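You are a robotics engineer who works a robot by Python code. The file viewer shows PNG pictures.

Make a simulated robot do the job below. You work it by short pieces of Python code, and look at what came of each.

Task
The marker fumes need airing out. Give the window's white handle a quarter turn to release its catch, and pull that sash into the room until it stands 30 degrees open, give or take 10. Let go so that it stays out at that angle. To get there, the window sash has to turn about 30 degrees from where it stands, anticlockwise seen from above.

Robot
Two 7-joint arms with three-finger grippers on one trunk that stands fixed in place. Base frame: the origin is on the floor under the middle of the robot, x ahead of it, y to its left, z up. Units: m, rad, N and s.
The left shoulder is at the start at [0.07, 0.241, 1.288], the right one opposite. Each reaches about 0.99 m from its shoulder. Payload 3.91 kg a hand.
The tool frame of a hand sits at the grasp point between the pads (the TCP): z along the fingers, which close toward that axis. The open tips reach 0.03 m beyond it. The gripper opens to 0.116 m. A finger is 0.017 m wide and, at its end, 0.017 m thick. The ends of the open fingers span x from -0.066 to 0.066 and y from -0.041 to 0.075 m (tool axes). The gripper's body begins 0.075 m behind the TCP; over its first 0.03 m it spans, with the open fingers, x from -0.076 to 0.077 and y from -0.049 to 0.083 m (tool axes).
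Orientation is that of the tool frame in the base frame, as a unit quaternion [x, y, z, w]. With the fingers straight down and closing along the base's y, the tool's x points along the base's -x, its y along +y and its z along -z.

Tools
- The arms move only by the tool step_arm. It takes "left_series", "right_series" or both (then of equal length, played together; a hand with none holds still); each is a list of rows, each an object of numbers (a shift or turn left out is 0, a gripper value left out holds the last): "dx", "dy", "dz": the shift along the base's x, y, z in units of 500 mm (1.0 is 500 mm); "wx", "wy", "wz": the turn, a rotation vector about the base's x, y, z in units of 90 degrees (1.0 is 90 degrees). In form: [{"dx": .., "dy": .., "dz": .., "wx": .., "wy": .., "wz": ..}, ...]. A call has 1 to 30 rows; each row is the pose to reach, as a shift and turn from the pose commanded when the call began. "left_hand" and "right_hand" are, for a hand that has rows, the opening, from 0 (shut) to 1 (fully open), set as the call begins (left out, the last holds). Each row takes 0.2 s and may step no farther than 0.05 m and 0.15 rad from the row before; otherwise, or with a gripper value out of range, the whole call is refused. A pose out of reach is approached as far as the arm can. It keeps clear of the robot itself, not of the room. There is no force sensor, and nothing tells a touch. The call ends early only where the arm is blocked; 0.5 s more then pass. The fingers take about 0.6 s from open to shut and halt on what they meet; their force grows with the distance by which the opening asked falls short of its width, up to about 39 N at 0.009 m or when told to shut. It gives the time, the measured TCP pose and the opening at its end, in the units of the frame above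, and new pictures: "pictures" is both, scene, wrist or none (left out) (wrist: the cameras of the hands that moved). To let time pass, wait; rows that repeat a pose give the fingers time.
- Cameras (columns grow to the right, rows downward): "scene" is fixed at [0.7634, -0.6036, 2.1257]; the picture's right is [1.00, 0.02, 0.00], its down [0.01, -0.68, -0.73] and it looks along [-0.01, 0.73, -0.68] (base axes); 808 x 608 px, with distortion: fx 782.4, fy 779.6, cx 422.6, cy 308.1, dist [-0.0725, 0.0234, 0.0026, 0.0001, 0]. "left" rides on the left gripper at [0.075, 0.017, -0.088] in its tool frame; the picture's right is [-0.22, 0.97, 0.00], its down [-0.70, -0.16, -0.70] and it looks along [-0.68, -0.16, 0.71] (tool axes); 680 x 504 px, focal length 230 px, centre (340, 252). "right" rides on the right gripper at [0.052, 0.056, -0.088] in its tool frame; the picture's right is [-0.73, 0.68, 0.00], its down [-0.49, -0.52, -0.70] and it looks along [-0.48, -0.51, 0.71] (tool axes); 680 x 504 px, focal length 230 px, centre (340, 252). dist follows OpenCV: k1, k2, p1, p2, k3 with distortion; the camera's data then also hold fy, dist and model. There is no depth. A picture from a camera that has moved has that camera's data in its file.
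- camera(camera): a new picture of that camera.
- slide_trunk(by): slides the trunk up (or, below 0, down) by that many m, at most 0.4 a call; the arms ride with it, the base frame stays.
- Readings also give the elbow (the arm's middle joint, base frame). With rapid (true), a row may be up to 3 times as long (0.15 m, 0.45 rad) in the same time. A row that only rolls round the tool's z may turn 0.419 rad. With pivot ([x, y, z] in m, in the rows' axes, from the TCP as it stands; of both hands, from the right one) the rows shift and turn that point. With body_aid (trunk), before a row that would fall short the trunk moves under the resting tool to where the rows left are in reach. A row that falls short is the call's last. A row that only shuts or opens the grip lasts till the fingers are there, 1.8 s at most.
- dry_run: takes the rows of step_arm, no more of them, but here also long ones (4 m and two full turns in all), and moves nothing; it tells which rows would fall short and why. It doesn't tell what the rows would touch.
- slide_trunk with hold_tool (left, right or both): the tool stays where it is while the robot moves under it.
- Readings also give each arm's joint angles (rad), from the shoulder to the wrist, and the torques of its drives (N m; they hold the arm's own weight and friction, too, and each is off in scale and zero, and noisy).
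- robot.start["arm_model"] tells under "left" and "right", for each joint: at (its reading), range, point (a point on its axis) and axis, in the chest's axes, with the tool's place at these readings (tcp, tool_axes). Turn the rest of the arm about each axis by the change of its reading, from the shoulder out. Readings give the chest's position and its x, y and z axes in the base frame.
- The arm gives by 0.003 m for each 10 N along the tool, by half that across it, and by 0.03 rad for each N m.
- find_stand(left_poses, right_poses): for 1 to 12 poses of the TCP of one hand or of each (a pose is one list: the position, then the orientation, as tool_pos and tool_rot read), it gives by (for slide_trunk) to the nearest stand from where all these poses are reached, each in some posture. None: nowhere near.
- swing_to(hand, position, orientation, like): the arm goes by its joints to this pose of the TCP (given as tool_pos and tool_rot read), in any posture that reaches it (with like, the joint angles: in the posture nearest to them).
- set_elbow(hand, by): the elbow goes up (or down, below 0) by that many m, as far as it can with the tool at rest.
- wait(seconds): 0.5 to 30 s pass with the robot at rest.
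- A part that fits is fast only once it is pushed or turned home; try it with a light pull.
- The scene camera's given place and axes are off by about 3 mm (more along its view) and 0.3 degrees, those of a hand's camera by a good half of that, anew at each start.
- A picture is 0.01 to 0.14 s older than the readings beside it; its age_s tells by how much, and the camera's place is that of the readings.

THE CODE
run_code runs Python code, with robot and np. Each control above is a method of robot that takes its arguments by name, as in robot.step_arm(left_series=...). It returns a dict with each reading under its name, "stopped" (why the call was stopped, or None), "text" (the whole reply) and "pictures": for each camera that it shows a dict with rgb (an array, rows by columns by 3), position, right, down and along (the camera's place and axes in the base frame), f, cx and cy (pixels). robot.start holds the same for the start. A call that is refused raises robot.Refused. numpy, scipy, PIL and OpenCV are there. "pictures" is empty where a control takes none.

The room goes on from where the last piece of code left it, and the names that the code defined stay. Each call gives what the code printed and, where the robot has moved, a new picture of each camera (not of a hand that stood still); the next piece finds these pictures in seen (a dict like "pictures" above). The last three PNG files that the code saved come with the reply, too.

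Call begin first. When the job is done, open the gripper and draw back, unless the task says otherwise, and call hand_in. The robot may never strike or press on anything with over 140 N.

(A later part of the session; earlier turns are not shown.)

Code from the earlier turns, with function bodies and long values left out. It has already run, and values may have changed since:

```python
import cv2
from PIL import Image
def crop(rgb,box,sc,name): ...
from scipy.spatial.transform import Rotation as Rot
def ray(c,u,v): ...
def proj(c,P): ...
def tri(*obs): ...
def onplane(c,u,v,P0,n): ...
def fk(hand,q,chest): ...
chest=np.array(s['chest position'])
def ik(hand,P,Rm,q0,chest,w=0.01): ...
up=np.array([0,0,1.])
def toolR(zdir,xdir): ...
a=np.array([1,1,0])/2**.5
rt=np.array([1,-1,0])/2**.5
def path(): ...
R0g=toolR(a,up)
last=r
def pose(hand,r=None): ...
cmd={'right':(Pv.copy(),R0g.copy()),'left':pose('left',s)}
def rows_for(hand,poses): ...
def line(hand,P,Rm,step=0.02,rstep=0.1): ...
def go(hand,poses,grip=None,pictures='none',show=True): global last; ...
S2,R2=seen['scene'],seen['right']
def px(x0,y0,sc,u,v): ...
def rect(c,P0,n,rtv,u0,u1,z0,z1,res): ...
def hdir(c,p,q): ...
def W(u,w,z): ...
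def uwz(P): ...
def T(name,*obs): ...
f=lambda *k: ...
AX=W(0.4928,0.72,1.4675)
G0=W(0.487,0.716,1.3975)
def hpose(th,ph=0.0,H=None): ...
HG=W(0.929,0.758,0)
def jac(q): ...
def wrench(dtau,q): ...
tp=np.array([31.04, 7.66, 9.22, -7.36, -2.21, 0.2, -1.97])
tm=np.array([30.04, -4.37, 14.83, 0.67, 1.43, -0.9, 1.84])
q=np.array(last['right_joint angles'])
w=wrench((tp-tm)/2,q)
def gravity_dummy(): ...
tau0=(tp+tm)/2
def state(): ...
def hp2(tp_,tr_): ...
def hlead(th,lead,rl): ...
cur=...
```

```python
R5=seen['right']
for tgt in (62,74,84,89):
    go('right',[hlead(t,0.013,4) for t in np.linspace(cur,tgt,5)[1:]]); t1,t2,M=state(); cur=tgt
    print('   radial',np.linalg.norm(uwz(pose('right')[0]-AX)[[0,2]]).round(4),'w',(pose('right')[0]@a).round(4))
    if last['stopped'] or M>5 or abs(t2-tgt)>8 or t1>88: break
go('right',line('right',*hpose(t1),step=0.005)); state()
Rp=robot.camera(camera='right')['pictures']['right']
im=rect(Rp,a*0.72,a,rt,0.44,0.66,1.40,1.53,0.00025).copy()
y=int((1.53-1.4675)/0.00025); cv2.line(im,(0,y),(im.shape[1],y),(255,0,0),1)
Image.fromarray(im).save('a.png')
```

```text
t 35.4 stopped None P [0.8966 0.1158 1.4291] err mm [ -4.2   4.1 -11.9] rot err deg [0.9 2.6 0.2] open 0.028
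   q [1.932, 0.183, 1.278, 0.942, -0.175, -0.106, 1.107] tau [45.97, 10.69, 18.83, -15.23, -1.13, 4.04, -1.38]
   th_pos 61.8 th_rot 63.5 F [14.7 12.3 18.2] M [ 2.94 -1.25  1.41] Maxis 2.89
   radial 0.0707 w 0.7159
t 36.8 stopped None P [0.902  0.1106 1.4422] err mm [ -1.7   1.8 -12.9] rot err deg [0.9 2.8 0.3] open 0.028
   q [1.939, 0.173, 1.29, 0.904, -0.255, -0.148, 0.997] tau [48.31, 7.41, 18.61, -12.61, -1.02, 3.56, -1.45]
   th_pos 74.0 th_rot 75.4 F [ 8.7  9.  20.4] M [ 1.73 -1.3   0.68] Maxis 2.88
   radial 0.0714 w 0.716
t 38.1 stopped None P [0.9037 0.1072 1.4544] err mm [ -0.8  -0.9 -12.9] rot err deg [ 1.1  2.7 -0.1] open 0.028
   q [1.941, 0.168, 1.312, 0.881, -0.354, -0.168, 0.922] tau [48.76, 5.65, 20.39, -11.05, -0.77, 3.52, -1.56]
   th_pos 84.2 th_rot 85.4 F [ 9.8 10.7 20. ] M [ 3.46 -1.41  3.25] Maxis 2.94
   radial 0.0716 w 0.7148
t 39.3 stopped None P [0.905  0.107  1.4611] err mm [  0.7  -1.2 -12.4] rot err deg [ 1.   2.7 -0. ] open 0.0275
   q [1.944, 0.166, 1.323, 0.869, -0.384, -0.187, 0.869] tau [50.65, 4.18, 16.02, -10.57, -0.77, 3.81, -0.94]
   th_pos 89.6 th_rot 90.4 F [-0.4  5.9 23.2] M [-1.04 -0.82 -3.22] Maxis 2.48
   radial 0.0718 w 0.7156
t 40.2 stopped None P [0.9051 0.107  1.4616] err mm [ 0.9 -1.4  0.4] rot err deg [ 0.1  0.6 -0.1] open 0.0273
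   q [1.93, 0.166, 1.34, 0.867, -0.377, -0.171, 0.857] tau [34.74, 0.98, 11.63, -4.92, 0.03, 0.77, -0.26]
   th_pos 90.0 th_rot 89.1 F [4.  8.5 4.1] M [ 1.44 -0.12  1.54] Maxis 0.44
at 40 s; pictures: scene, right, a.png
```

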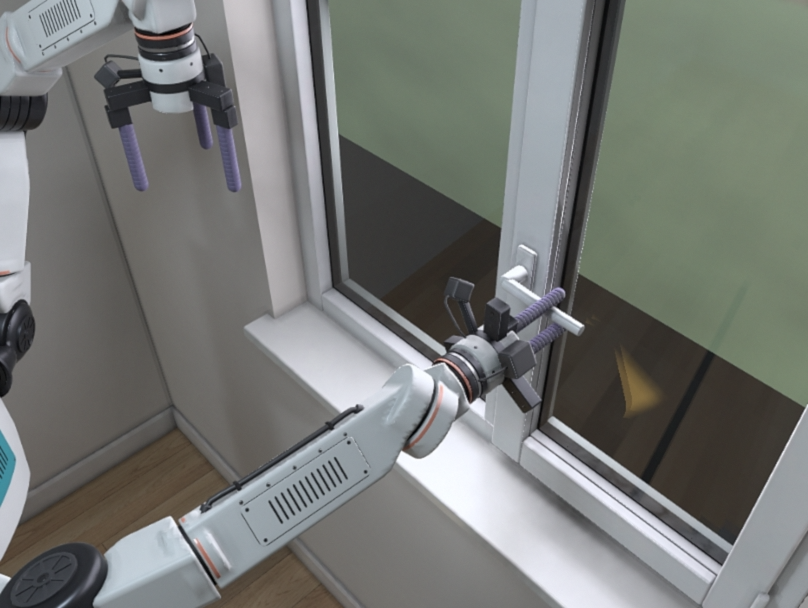

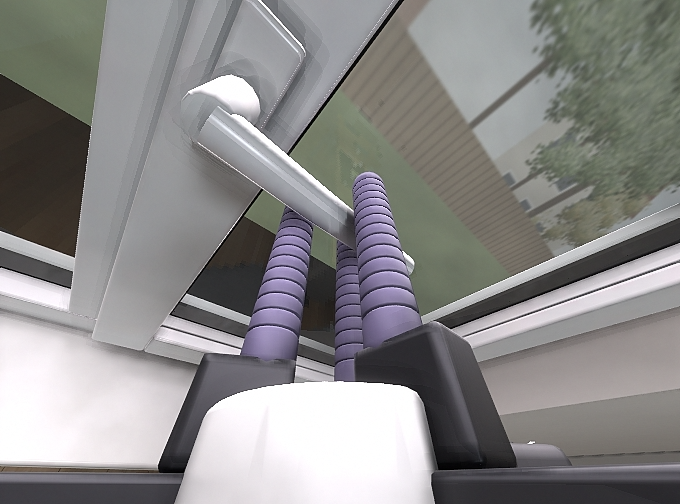

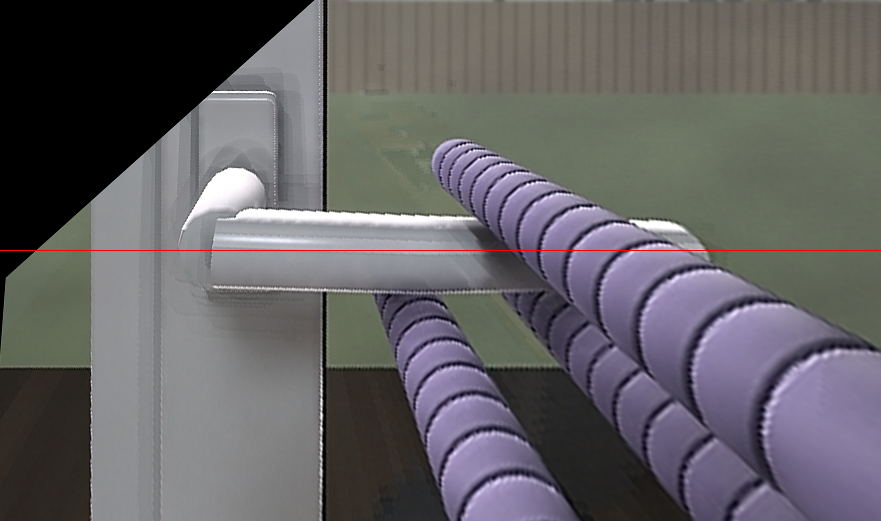

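```python
print('hinge R5',uwz(onplane(R5,599,354,a*0.758,a)),uwz(onplane(R5,555,371,a*0.758,a)))
T('hinge',(R5,599,354),(S2,*px(648,488,6,697,652)),(R2,*px(340,230,6,403,460)))
RG1=seen['right']; S_closed=seen['scene']
tau0=np.array(last['right_joint torques']); Pc,Rc=pose('right')
def sstate():
    P,Rm=pose('right'); q=np.array(last['right_joint angles']); w=wrench(np.array(last['right_joint torques'])-tau0,q)
    d=(P-HG)[:2]; d0=(Pc-HG)[:2]
    ph=np.degrees(np.arctan2(d0[0]*d[1]-d0[1]*d[0],d0@d))
    print('   sash by TCP %.1f'%ph,'r %.4f (%.4f)'%(np.linalg.norm(d),np.linalg.norm(d0)),'F tool',(Rm.T@w[:3]).round(1),'M',(Rm.T@w[3:]).round(2))
    return ph,Rm.T@w[:3]
for ph in (1,2,3):
    go('right',[hpose(89.6,ph-0.5,HG),hpose(89.6,ph,HG)]); p_,F=sstate()
    if abs(F[2])>35: break
```

```text
hinge R5 [0.9232 0.758  1.1945] [0.9152 0.758  1.1214]
hinge [0.9323 0.7598 1.1848] [2.6 6.7 4.8]
t 41.0 stopped None P [0.9001 0.102  1.4603] err mm [-0.2 -1.3 -0.9] rot err deg [0.3 0.6 0.1] open 0.0273
   q [1.92, 0.188, 1.368, 0.885, -0.374, -0.195, 0.841] tau [34.36, 1.02, 12.02, -4.41, -0.15, 0.54, -0.42]
   sash by TCP 1.1 r 0.3680 (0.3671) F tool [ 1.  -1.1 -2.5] M [-0.24  0.01 -0.17]
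t 41.8 stopped None P [0.8977 0.097  1.4601] err mm [ 1.3 -1.1 -1.1] rot err deg [0.4 0.7 0. ] open 0.0273
   q [1.911, 0.213, 1.393, 0.909, -0.372, -0.211, 0.827] tau [33.45, 0.66, 11.67, -2.47, -0.16, 0.51, -0.46]
   sash by TCP 1.9 r 0.3669 (0.3671) F tool [  7.2  -5.6 -11.7] M [-1.33 -1.27 -0.21]
t 42.6 stopped None P [0.8935 0.0925 1.4605] err mm [ 0.9 -0.4 -0.7] rot err deg [ 0.1  0.8 -0.1] open 0.0273
   q [1.895, 0.234, 1.436, 0.925, -0.438, -0.239, 0.871] tau [36.8, 0.65, 12.01, -2.83, 0.04, 0.79, -0.19]
   sash by TCP 2.9 r 0.3677 (0.3671) F tool [  9.5  -1.2 -12.4] M [ 0.03 -2.45  0.09]
at 43 s; pictures: scene, right
```

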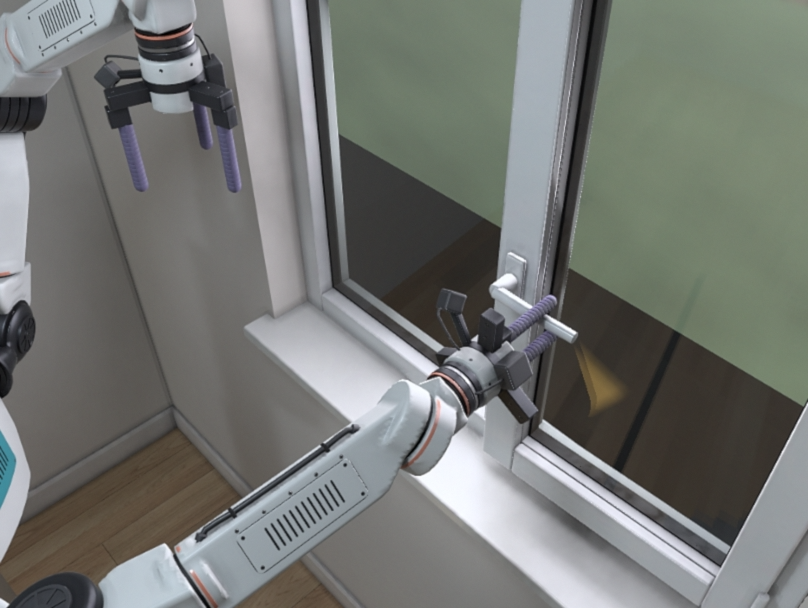

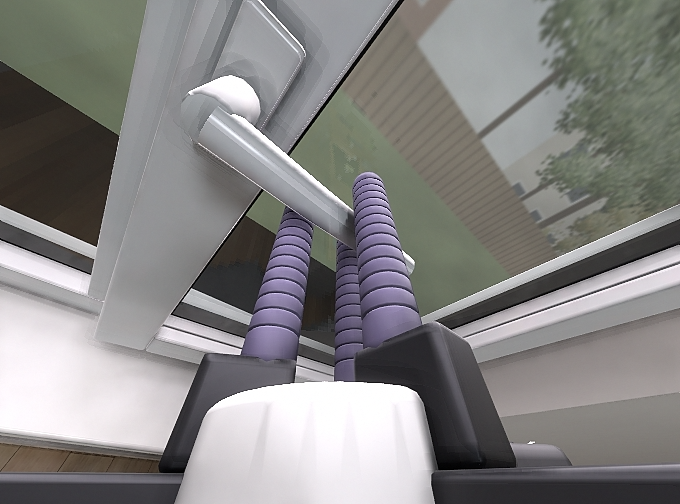

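```python
cur=3
for tgt in (9,16,23,30):
    go('right',[hpose(89.6,p,HG) for p in np.linspace(cur,tgt,8)[1:]]); p_,F=sstate(); cur=tgt
    P,_=pose('right')
    if last['stopped'] or np.linalg.norm(P-cmd['right'][0])>0.008: break
```

```text
t 44.4 stopped None P [0.8728 0.0589 1.4603] err mm [ 0.9 -1.5 -0.9] rot err deg [0.3 0.6 0.2] open 0.0273
   q [1.827, 0.347, 1.578, 1.005, -0.386, -0.393, 0.782] tau [35.49, -1.3, 12.74, -1.13, 0.15, 0.61, -0.22]
   sash by TCP 9.1 r 0.3671 (0.3671) F tool [12.9 -3.1 -9.2] M [-0.79 -2.51  0.04]
t 46.1 stopped None P [0.8542 0.0175 1.4613] err mm [ 2.  -2.4  0.1] rot err deg [0.2 0.7 0.2] open 0.0273
   q [1.77, 0.436, 1.689, 1.031, -0.288, -0.602, 0.726] tau [34.35, -0.88, 14.29, 0.69, 0.76, -0.13, -0.25]
   sash by TCP 16.1 r 0.3659 (0.3671) F tool [ 19.3  -6.5 -13.2] M [-2.08 -2.39  0.  ]
t 47.9 stopped None P [ 0.8391 -0.025   1.4606] err mm [ 1.5 -2.3 -0.6] rot err deg [0.3 0.6 0.2] open 0.0273
   q [1.73, 0.487, 1.772, 0.984, -0.159, -0.859, 0.7] tau [33.64, -0.45, 12.71, 3.16, 1.0, -0.12, -0.47]
   sash by TCP 23.2 r 0.3666 (0.3671) F tool [ 38.6 -14.  -16.6] M [-4.02 -6.73 -0.18]
t 49.6 stopped None P [ 0.8307 -0.069   1.4602] err mm [ 2.4 -2.3 -1. ] rot err deg [0.2 0.7 0. ] open 0.0273
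   q [1.691, 0.485, 1.881, 0.86, -0.084, -1.159, 0.745] tau [35.16, -1.63, 11.15, 4.22, 1.13, -0.28, -0.51]
   sash by TCP 30.2 r 0.3659 (0.3671) F tool [ 51.  -15.2  -9.2] M [-4.03 -9.41 -0.22]
at 50 s; pictures: scene, right
```

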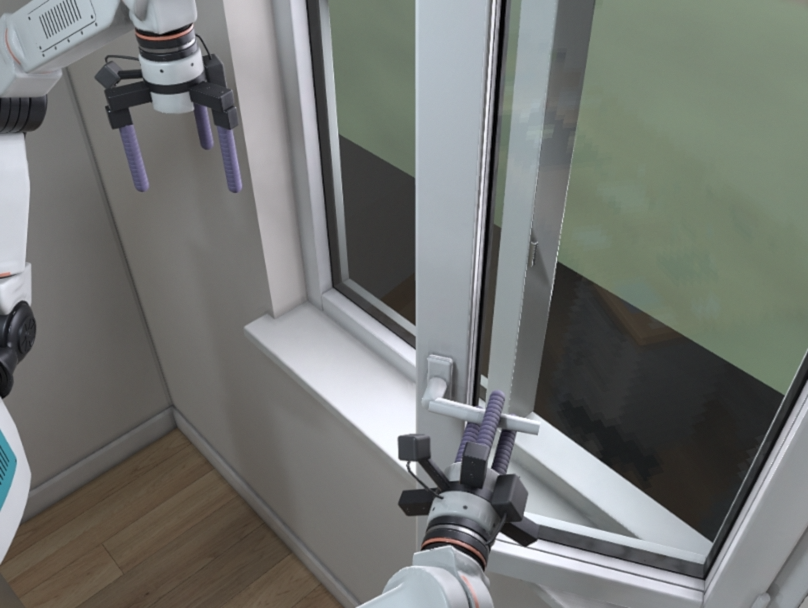

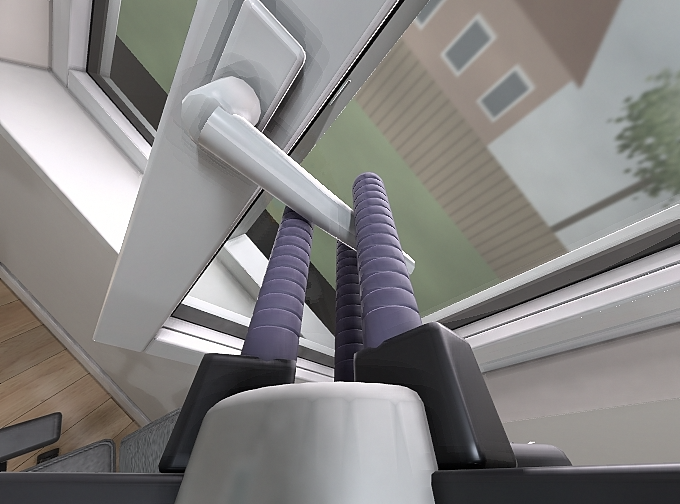

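```python
Pe,Re=cmd['right']
back=[(Pe-Re[:,2]*d,Re) for d in np.linspace(0,0.14,11)[1:]]
dr=robot.dry_run(right_series=rows_for('right',back))['text']; print(dr)
go('right',[(Pe,Re)]*3,grip=0.27)
go('right',[(Pe,Re)]*3,grip=0.6)
if 'every row' in dr:
    go('right',back)
```

```text
every row is in reach
t 50.8 stopped None P [ 0.8294 -0.0662  1.4613] err mm [1.1 0.5 0.1] rot err deg [0.1 0.1 0. ] open 0.0313
   q [1.688, 0.487, 1.881, 0.866, -0.086, -1.154, 0.737] tau [33.72, 1.12, 12.11, 0.33, 1.39, 1.05, -0.08]
t 52.8 stopped None P [ 0.8296 -0.0657  1.4611] err mm [ 1.3  1.  -0.1] rot err deg [0.1 0.2 0. ] open 0.069
   q [1.689, 0.483, 1.88, 0.862, -0.084, -1.154, 0.737] tau [32.29, -0.2, 10.19, 0.93, 1.0, 0.86, -0.07]
t 55.3 stopped None P [ 0.7913 -0.2027  1.4598] err mm [-0.7 -0.8 -1.4] rot err deg [ 0.1  0.2 -0. ] open 0.069
   q [1.686, 0.733, 1.871, 0.962, 0.045, -1.328, 0.778] tau [29.54, -0.67, 11.47, 0.83, 1.17, 0.76, 0.03]
at 55 s; pictures: scene, right
```

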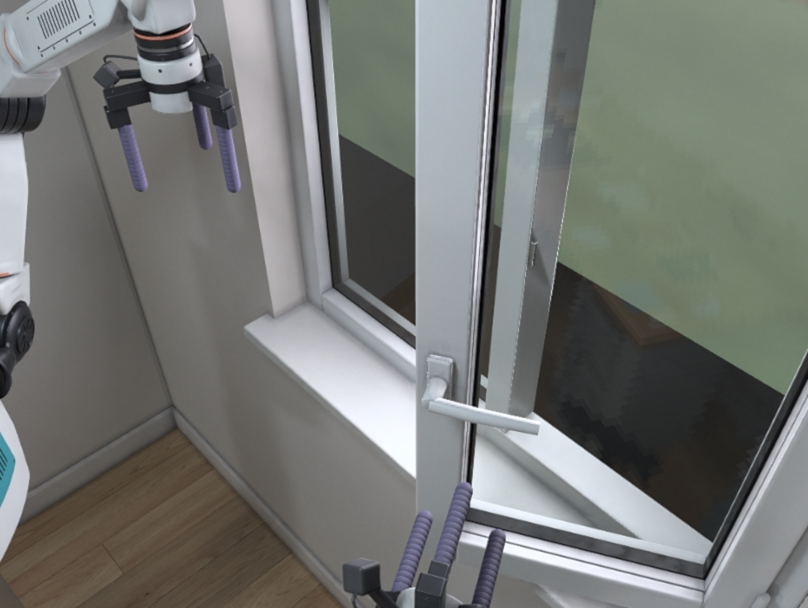

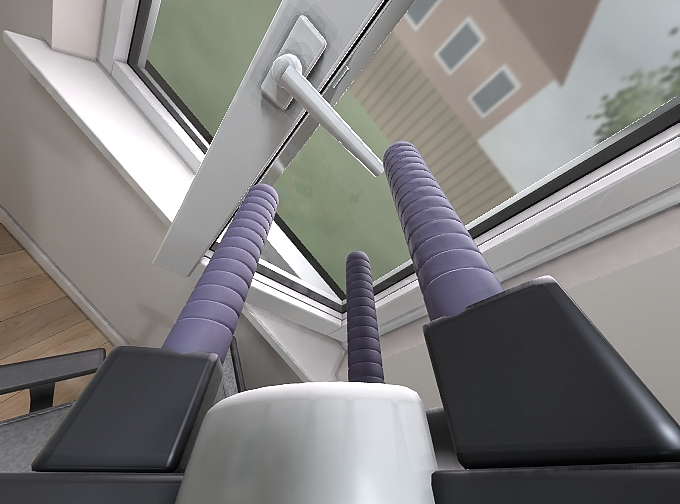

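```python
Sa=seen['scene']
Pb=cmd['right'][0]-Re[:,2]*0.03-np.array([0.04,0,0])
go('right',line('right',Pb,Re),grip=1.0)
robot.wait(seconds=8)
Sb=robot.camera(camera='scene')['pictures']['scene']
Qs=Rot.from_rotvec(up*np.radians(30)).as_matrix()
im=Sb['rgb'].copy(); im=cv2.resize(im,None,fx=2,fy=2,interpolation=cv2.INTER_CUBIC)
for ph,col in ((20,(255,160,0)),(30,(255,0,0)),(40,(0,120,255))):
    Qs=Rot.from_rotvec(up*np.radians(ph)).as_matrix()
    for P in (AX,AX+0.12*rt):
        u,v=proj(Sb,HG+Qs@(P-HG)); cv2.circle(im,(int(2*u),int(2*v)),4,col,-1)
Image.fromarray(im).save('a.png')
for nm,c in (('just released',Sa),('after wait',Sb)):
    g=cv2.cvtColor(c['rgb'],cv2.COLOR_RGB2GRAY).astype(float)
    print(nm,'free edge col',[int(405+np.argmax(np.diff(g[v,405:430]))) for v in (100,200,300)])
print('bottom rail direction',hdir(Sb,(506,531),(702,578)),'(closed -45)')
Pn=onplane(Sb,430,404,AX,up); d=(Pn-HG)[:2]; d0=(AX-HG)[:2]
print('by handle',np.degrees(np.arctan2(d0[0]*d[1]-d0[1]*d[0],d0@d)))
```

```text
t 56.5 stopped None P [ 0.745  -0.2308  1.4618] err mm [0.7 0.1 0.6] rot err deg [ 0.2 -0.3 -0.1] open 0.116
   q [1.642, 0.897, 1.922, 1.182, 0.017, -1.271, 0.801] tau [28.17, -0.54, 12.08, 0.54, 1.12, 0.76, 0.13]
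just released free edge col [414, 414, 415]
after wait free edge col [414, 414, 415]
bottom rail direction -14.827623100574561 (closed -45)
by handle 30.902529945936717
at 65 s; pictures: scene, right, a.png
```

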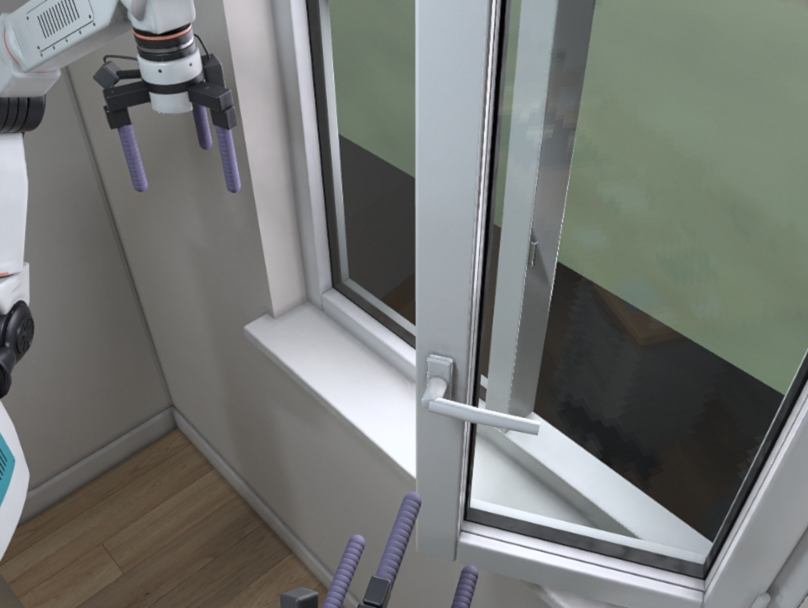

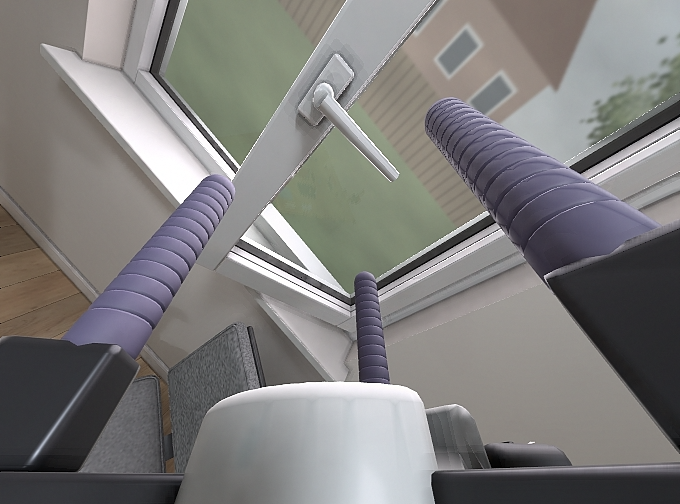

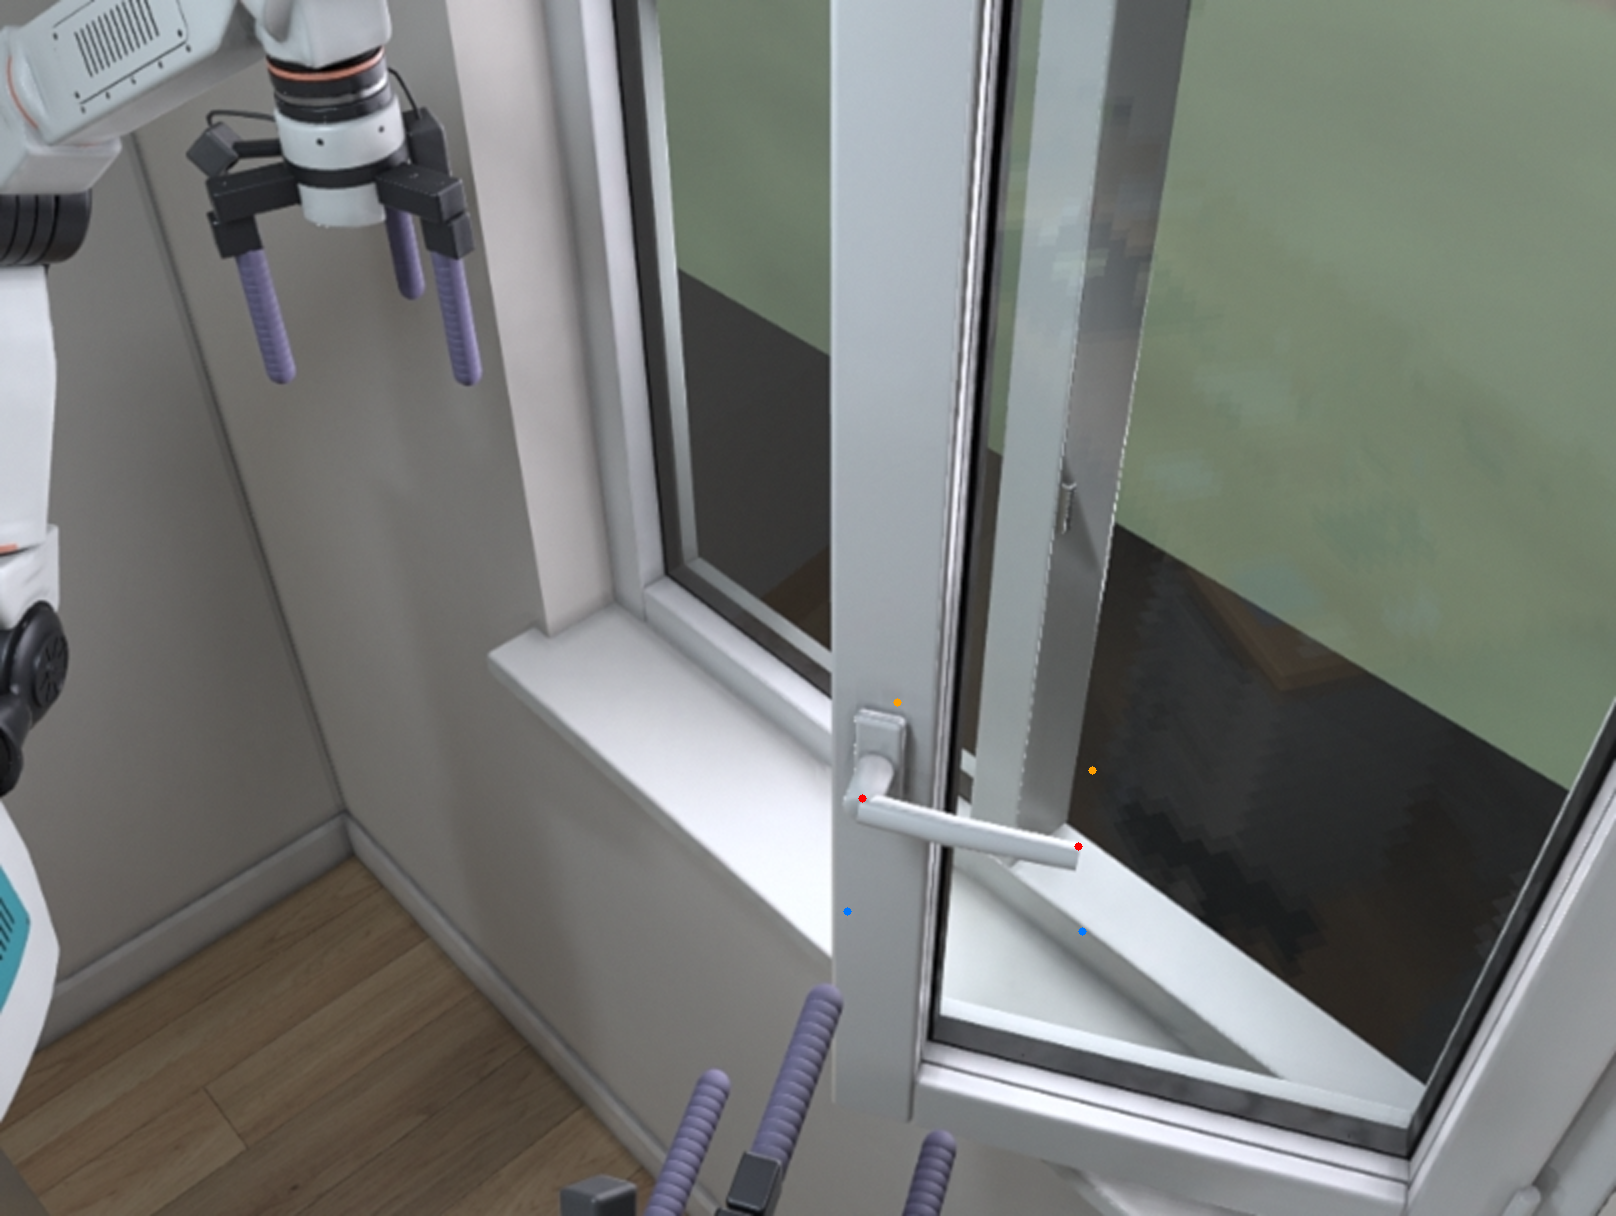

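Request:
hand_in()

```text
Handed in.
```

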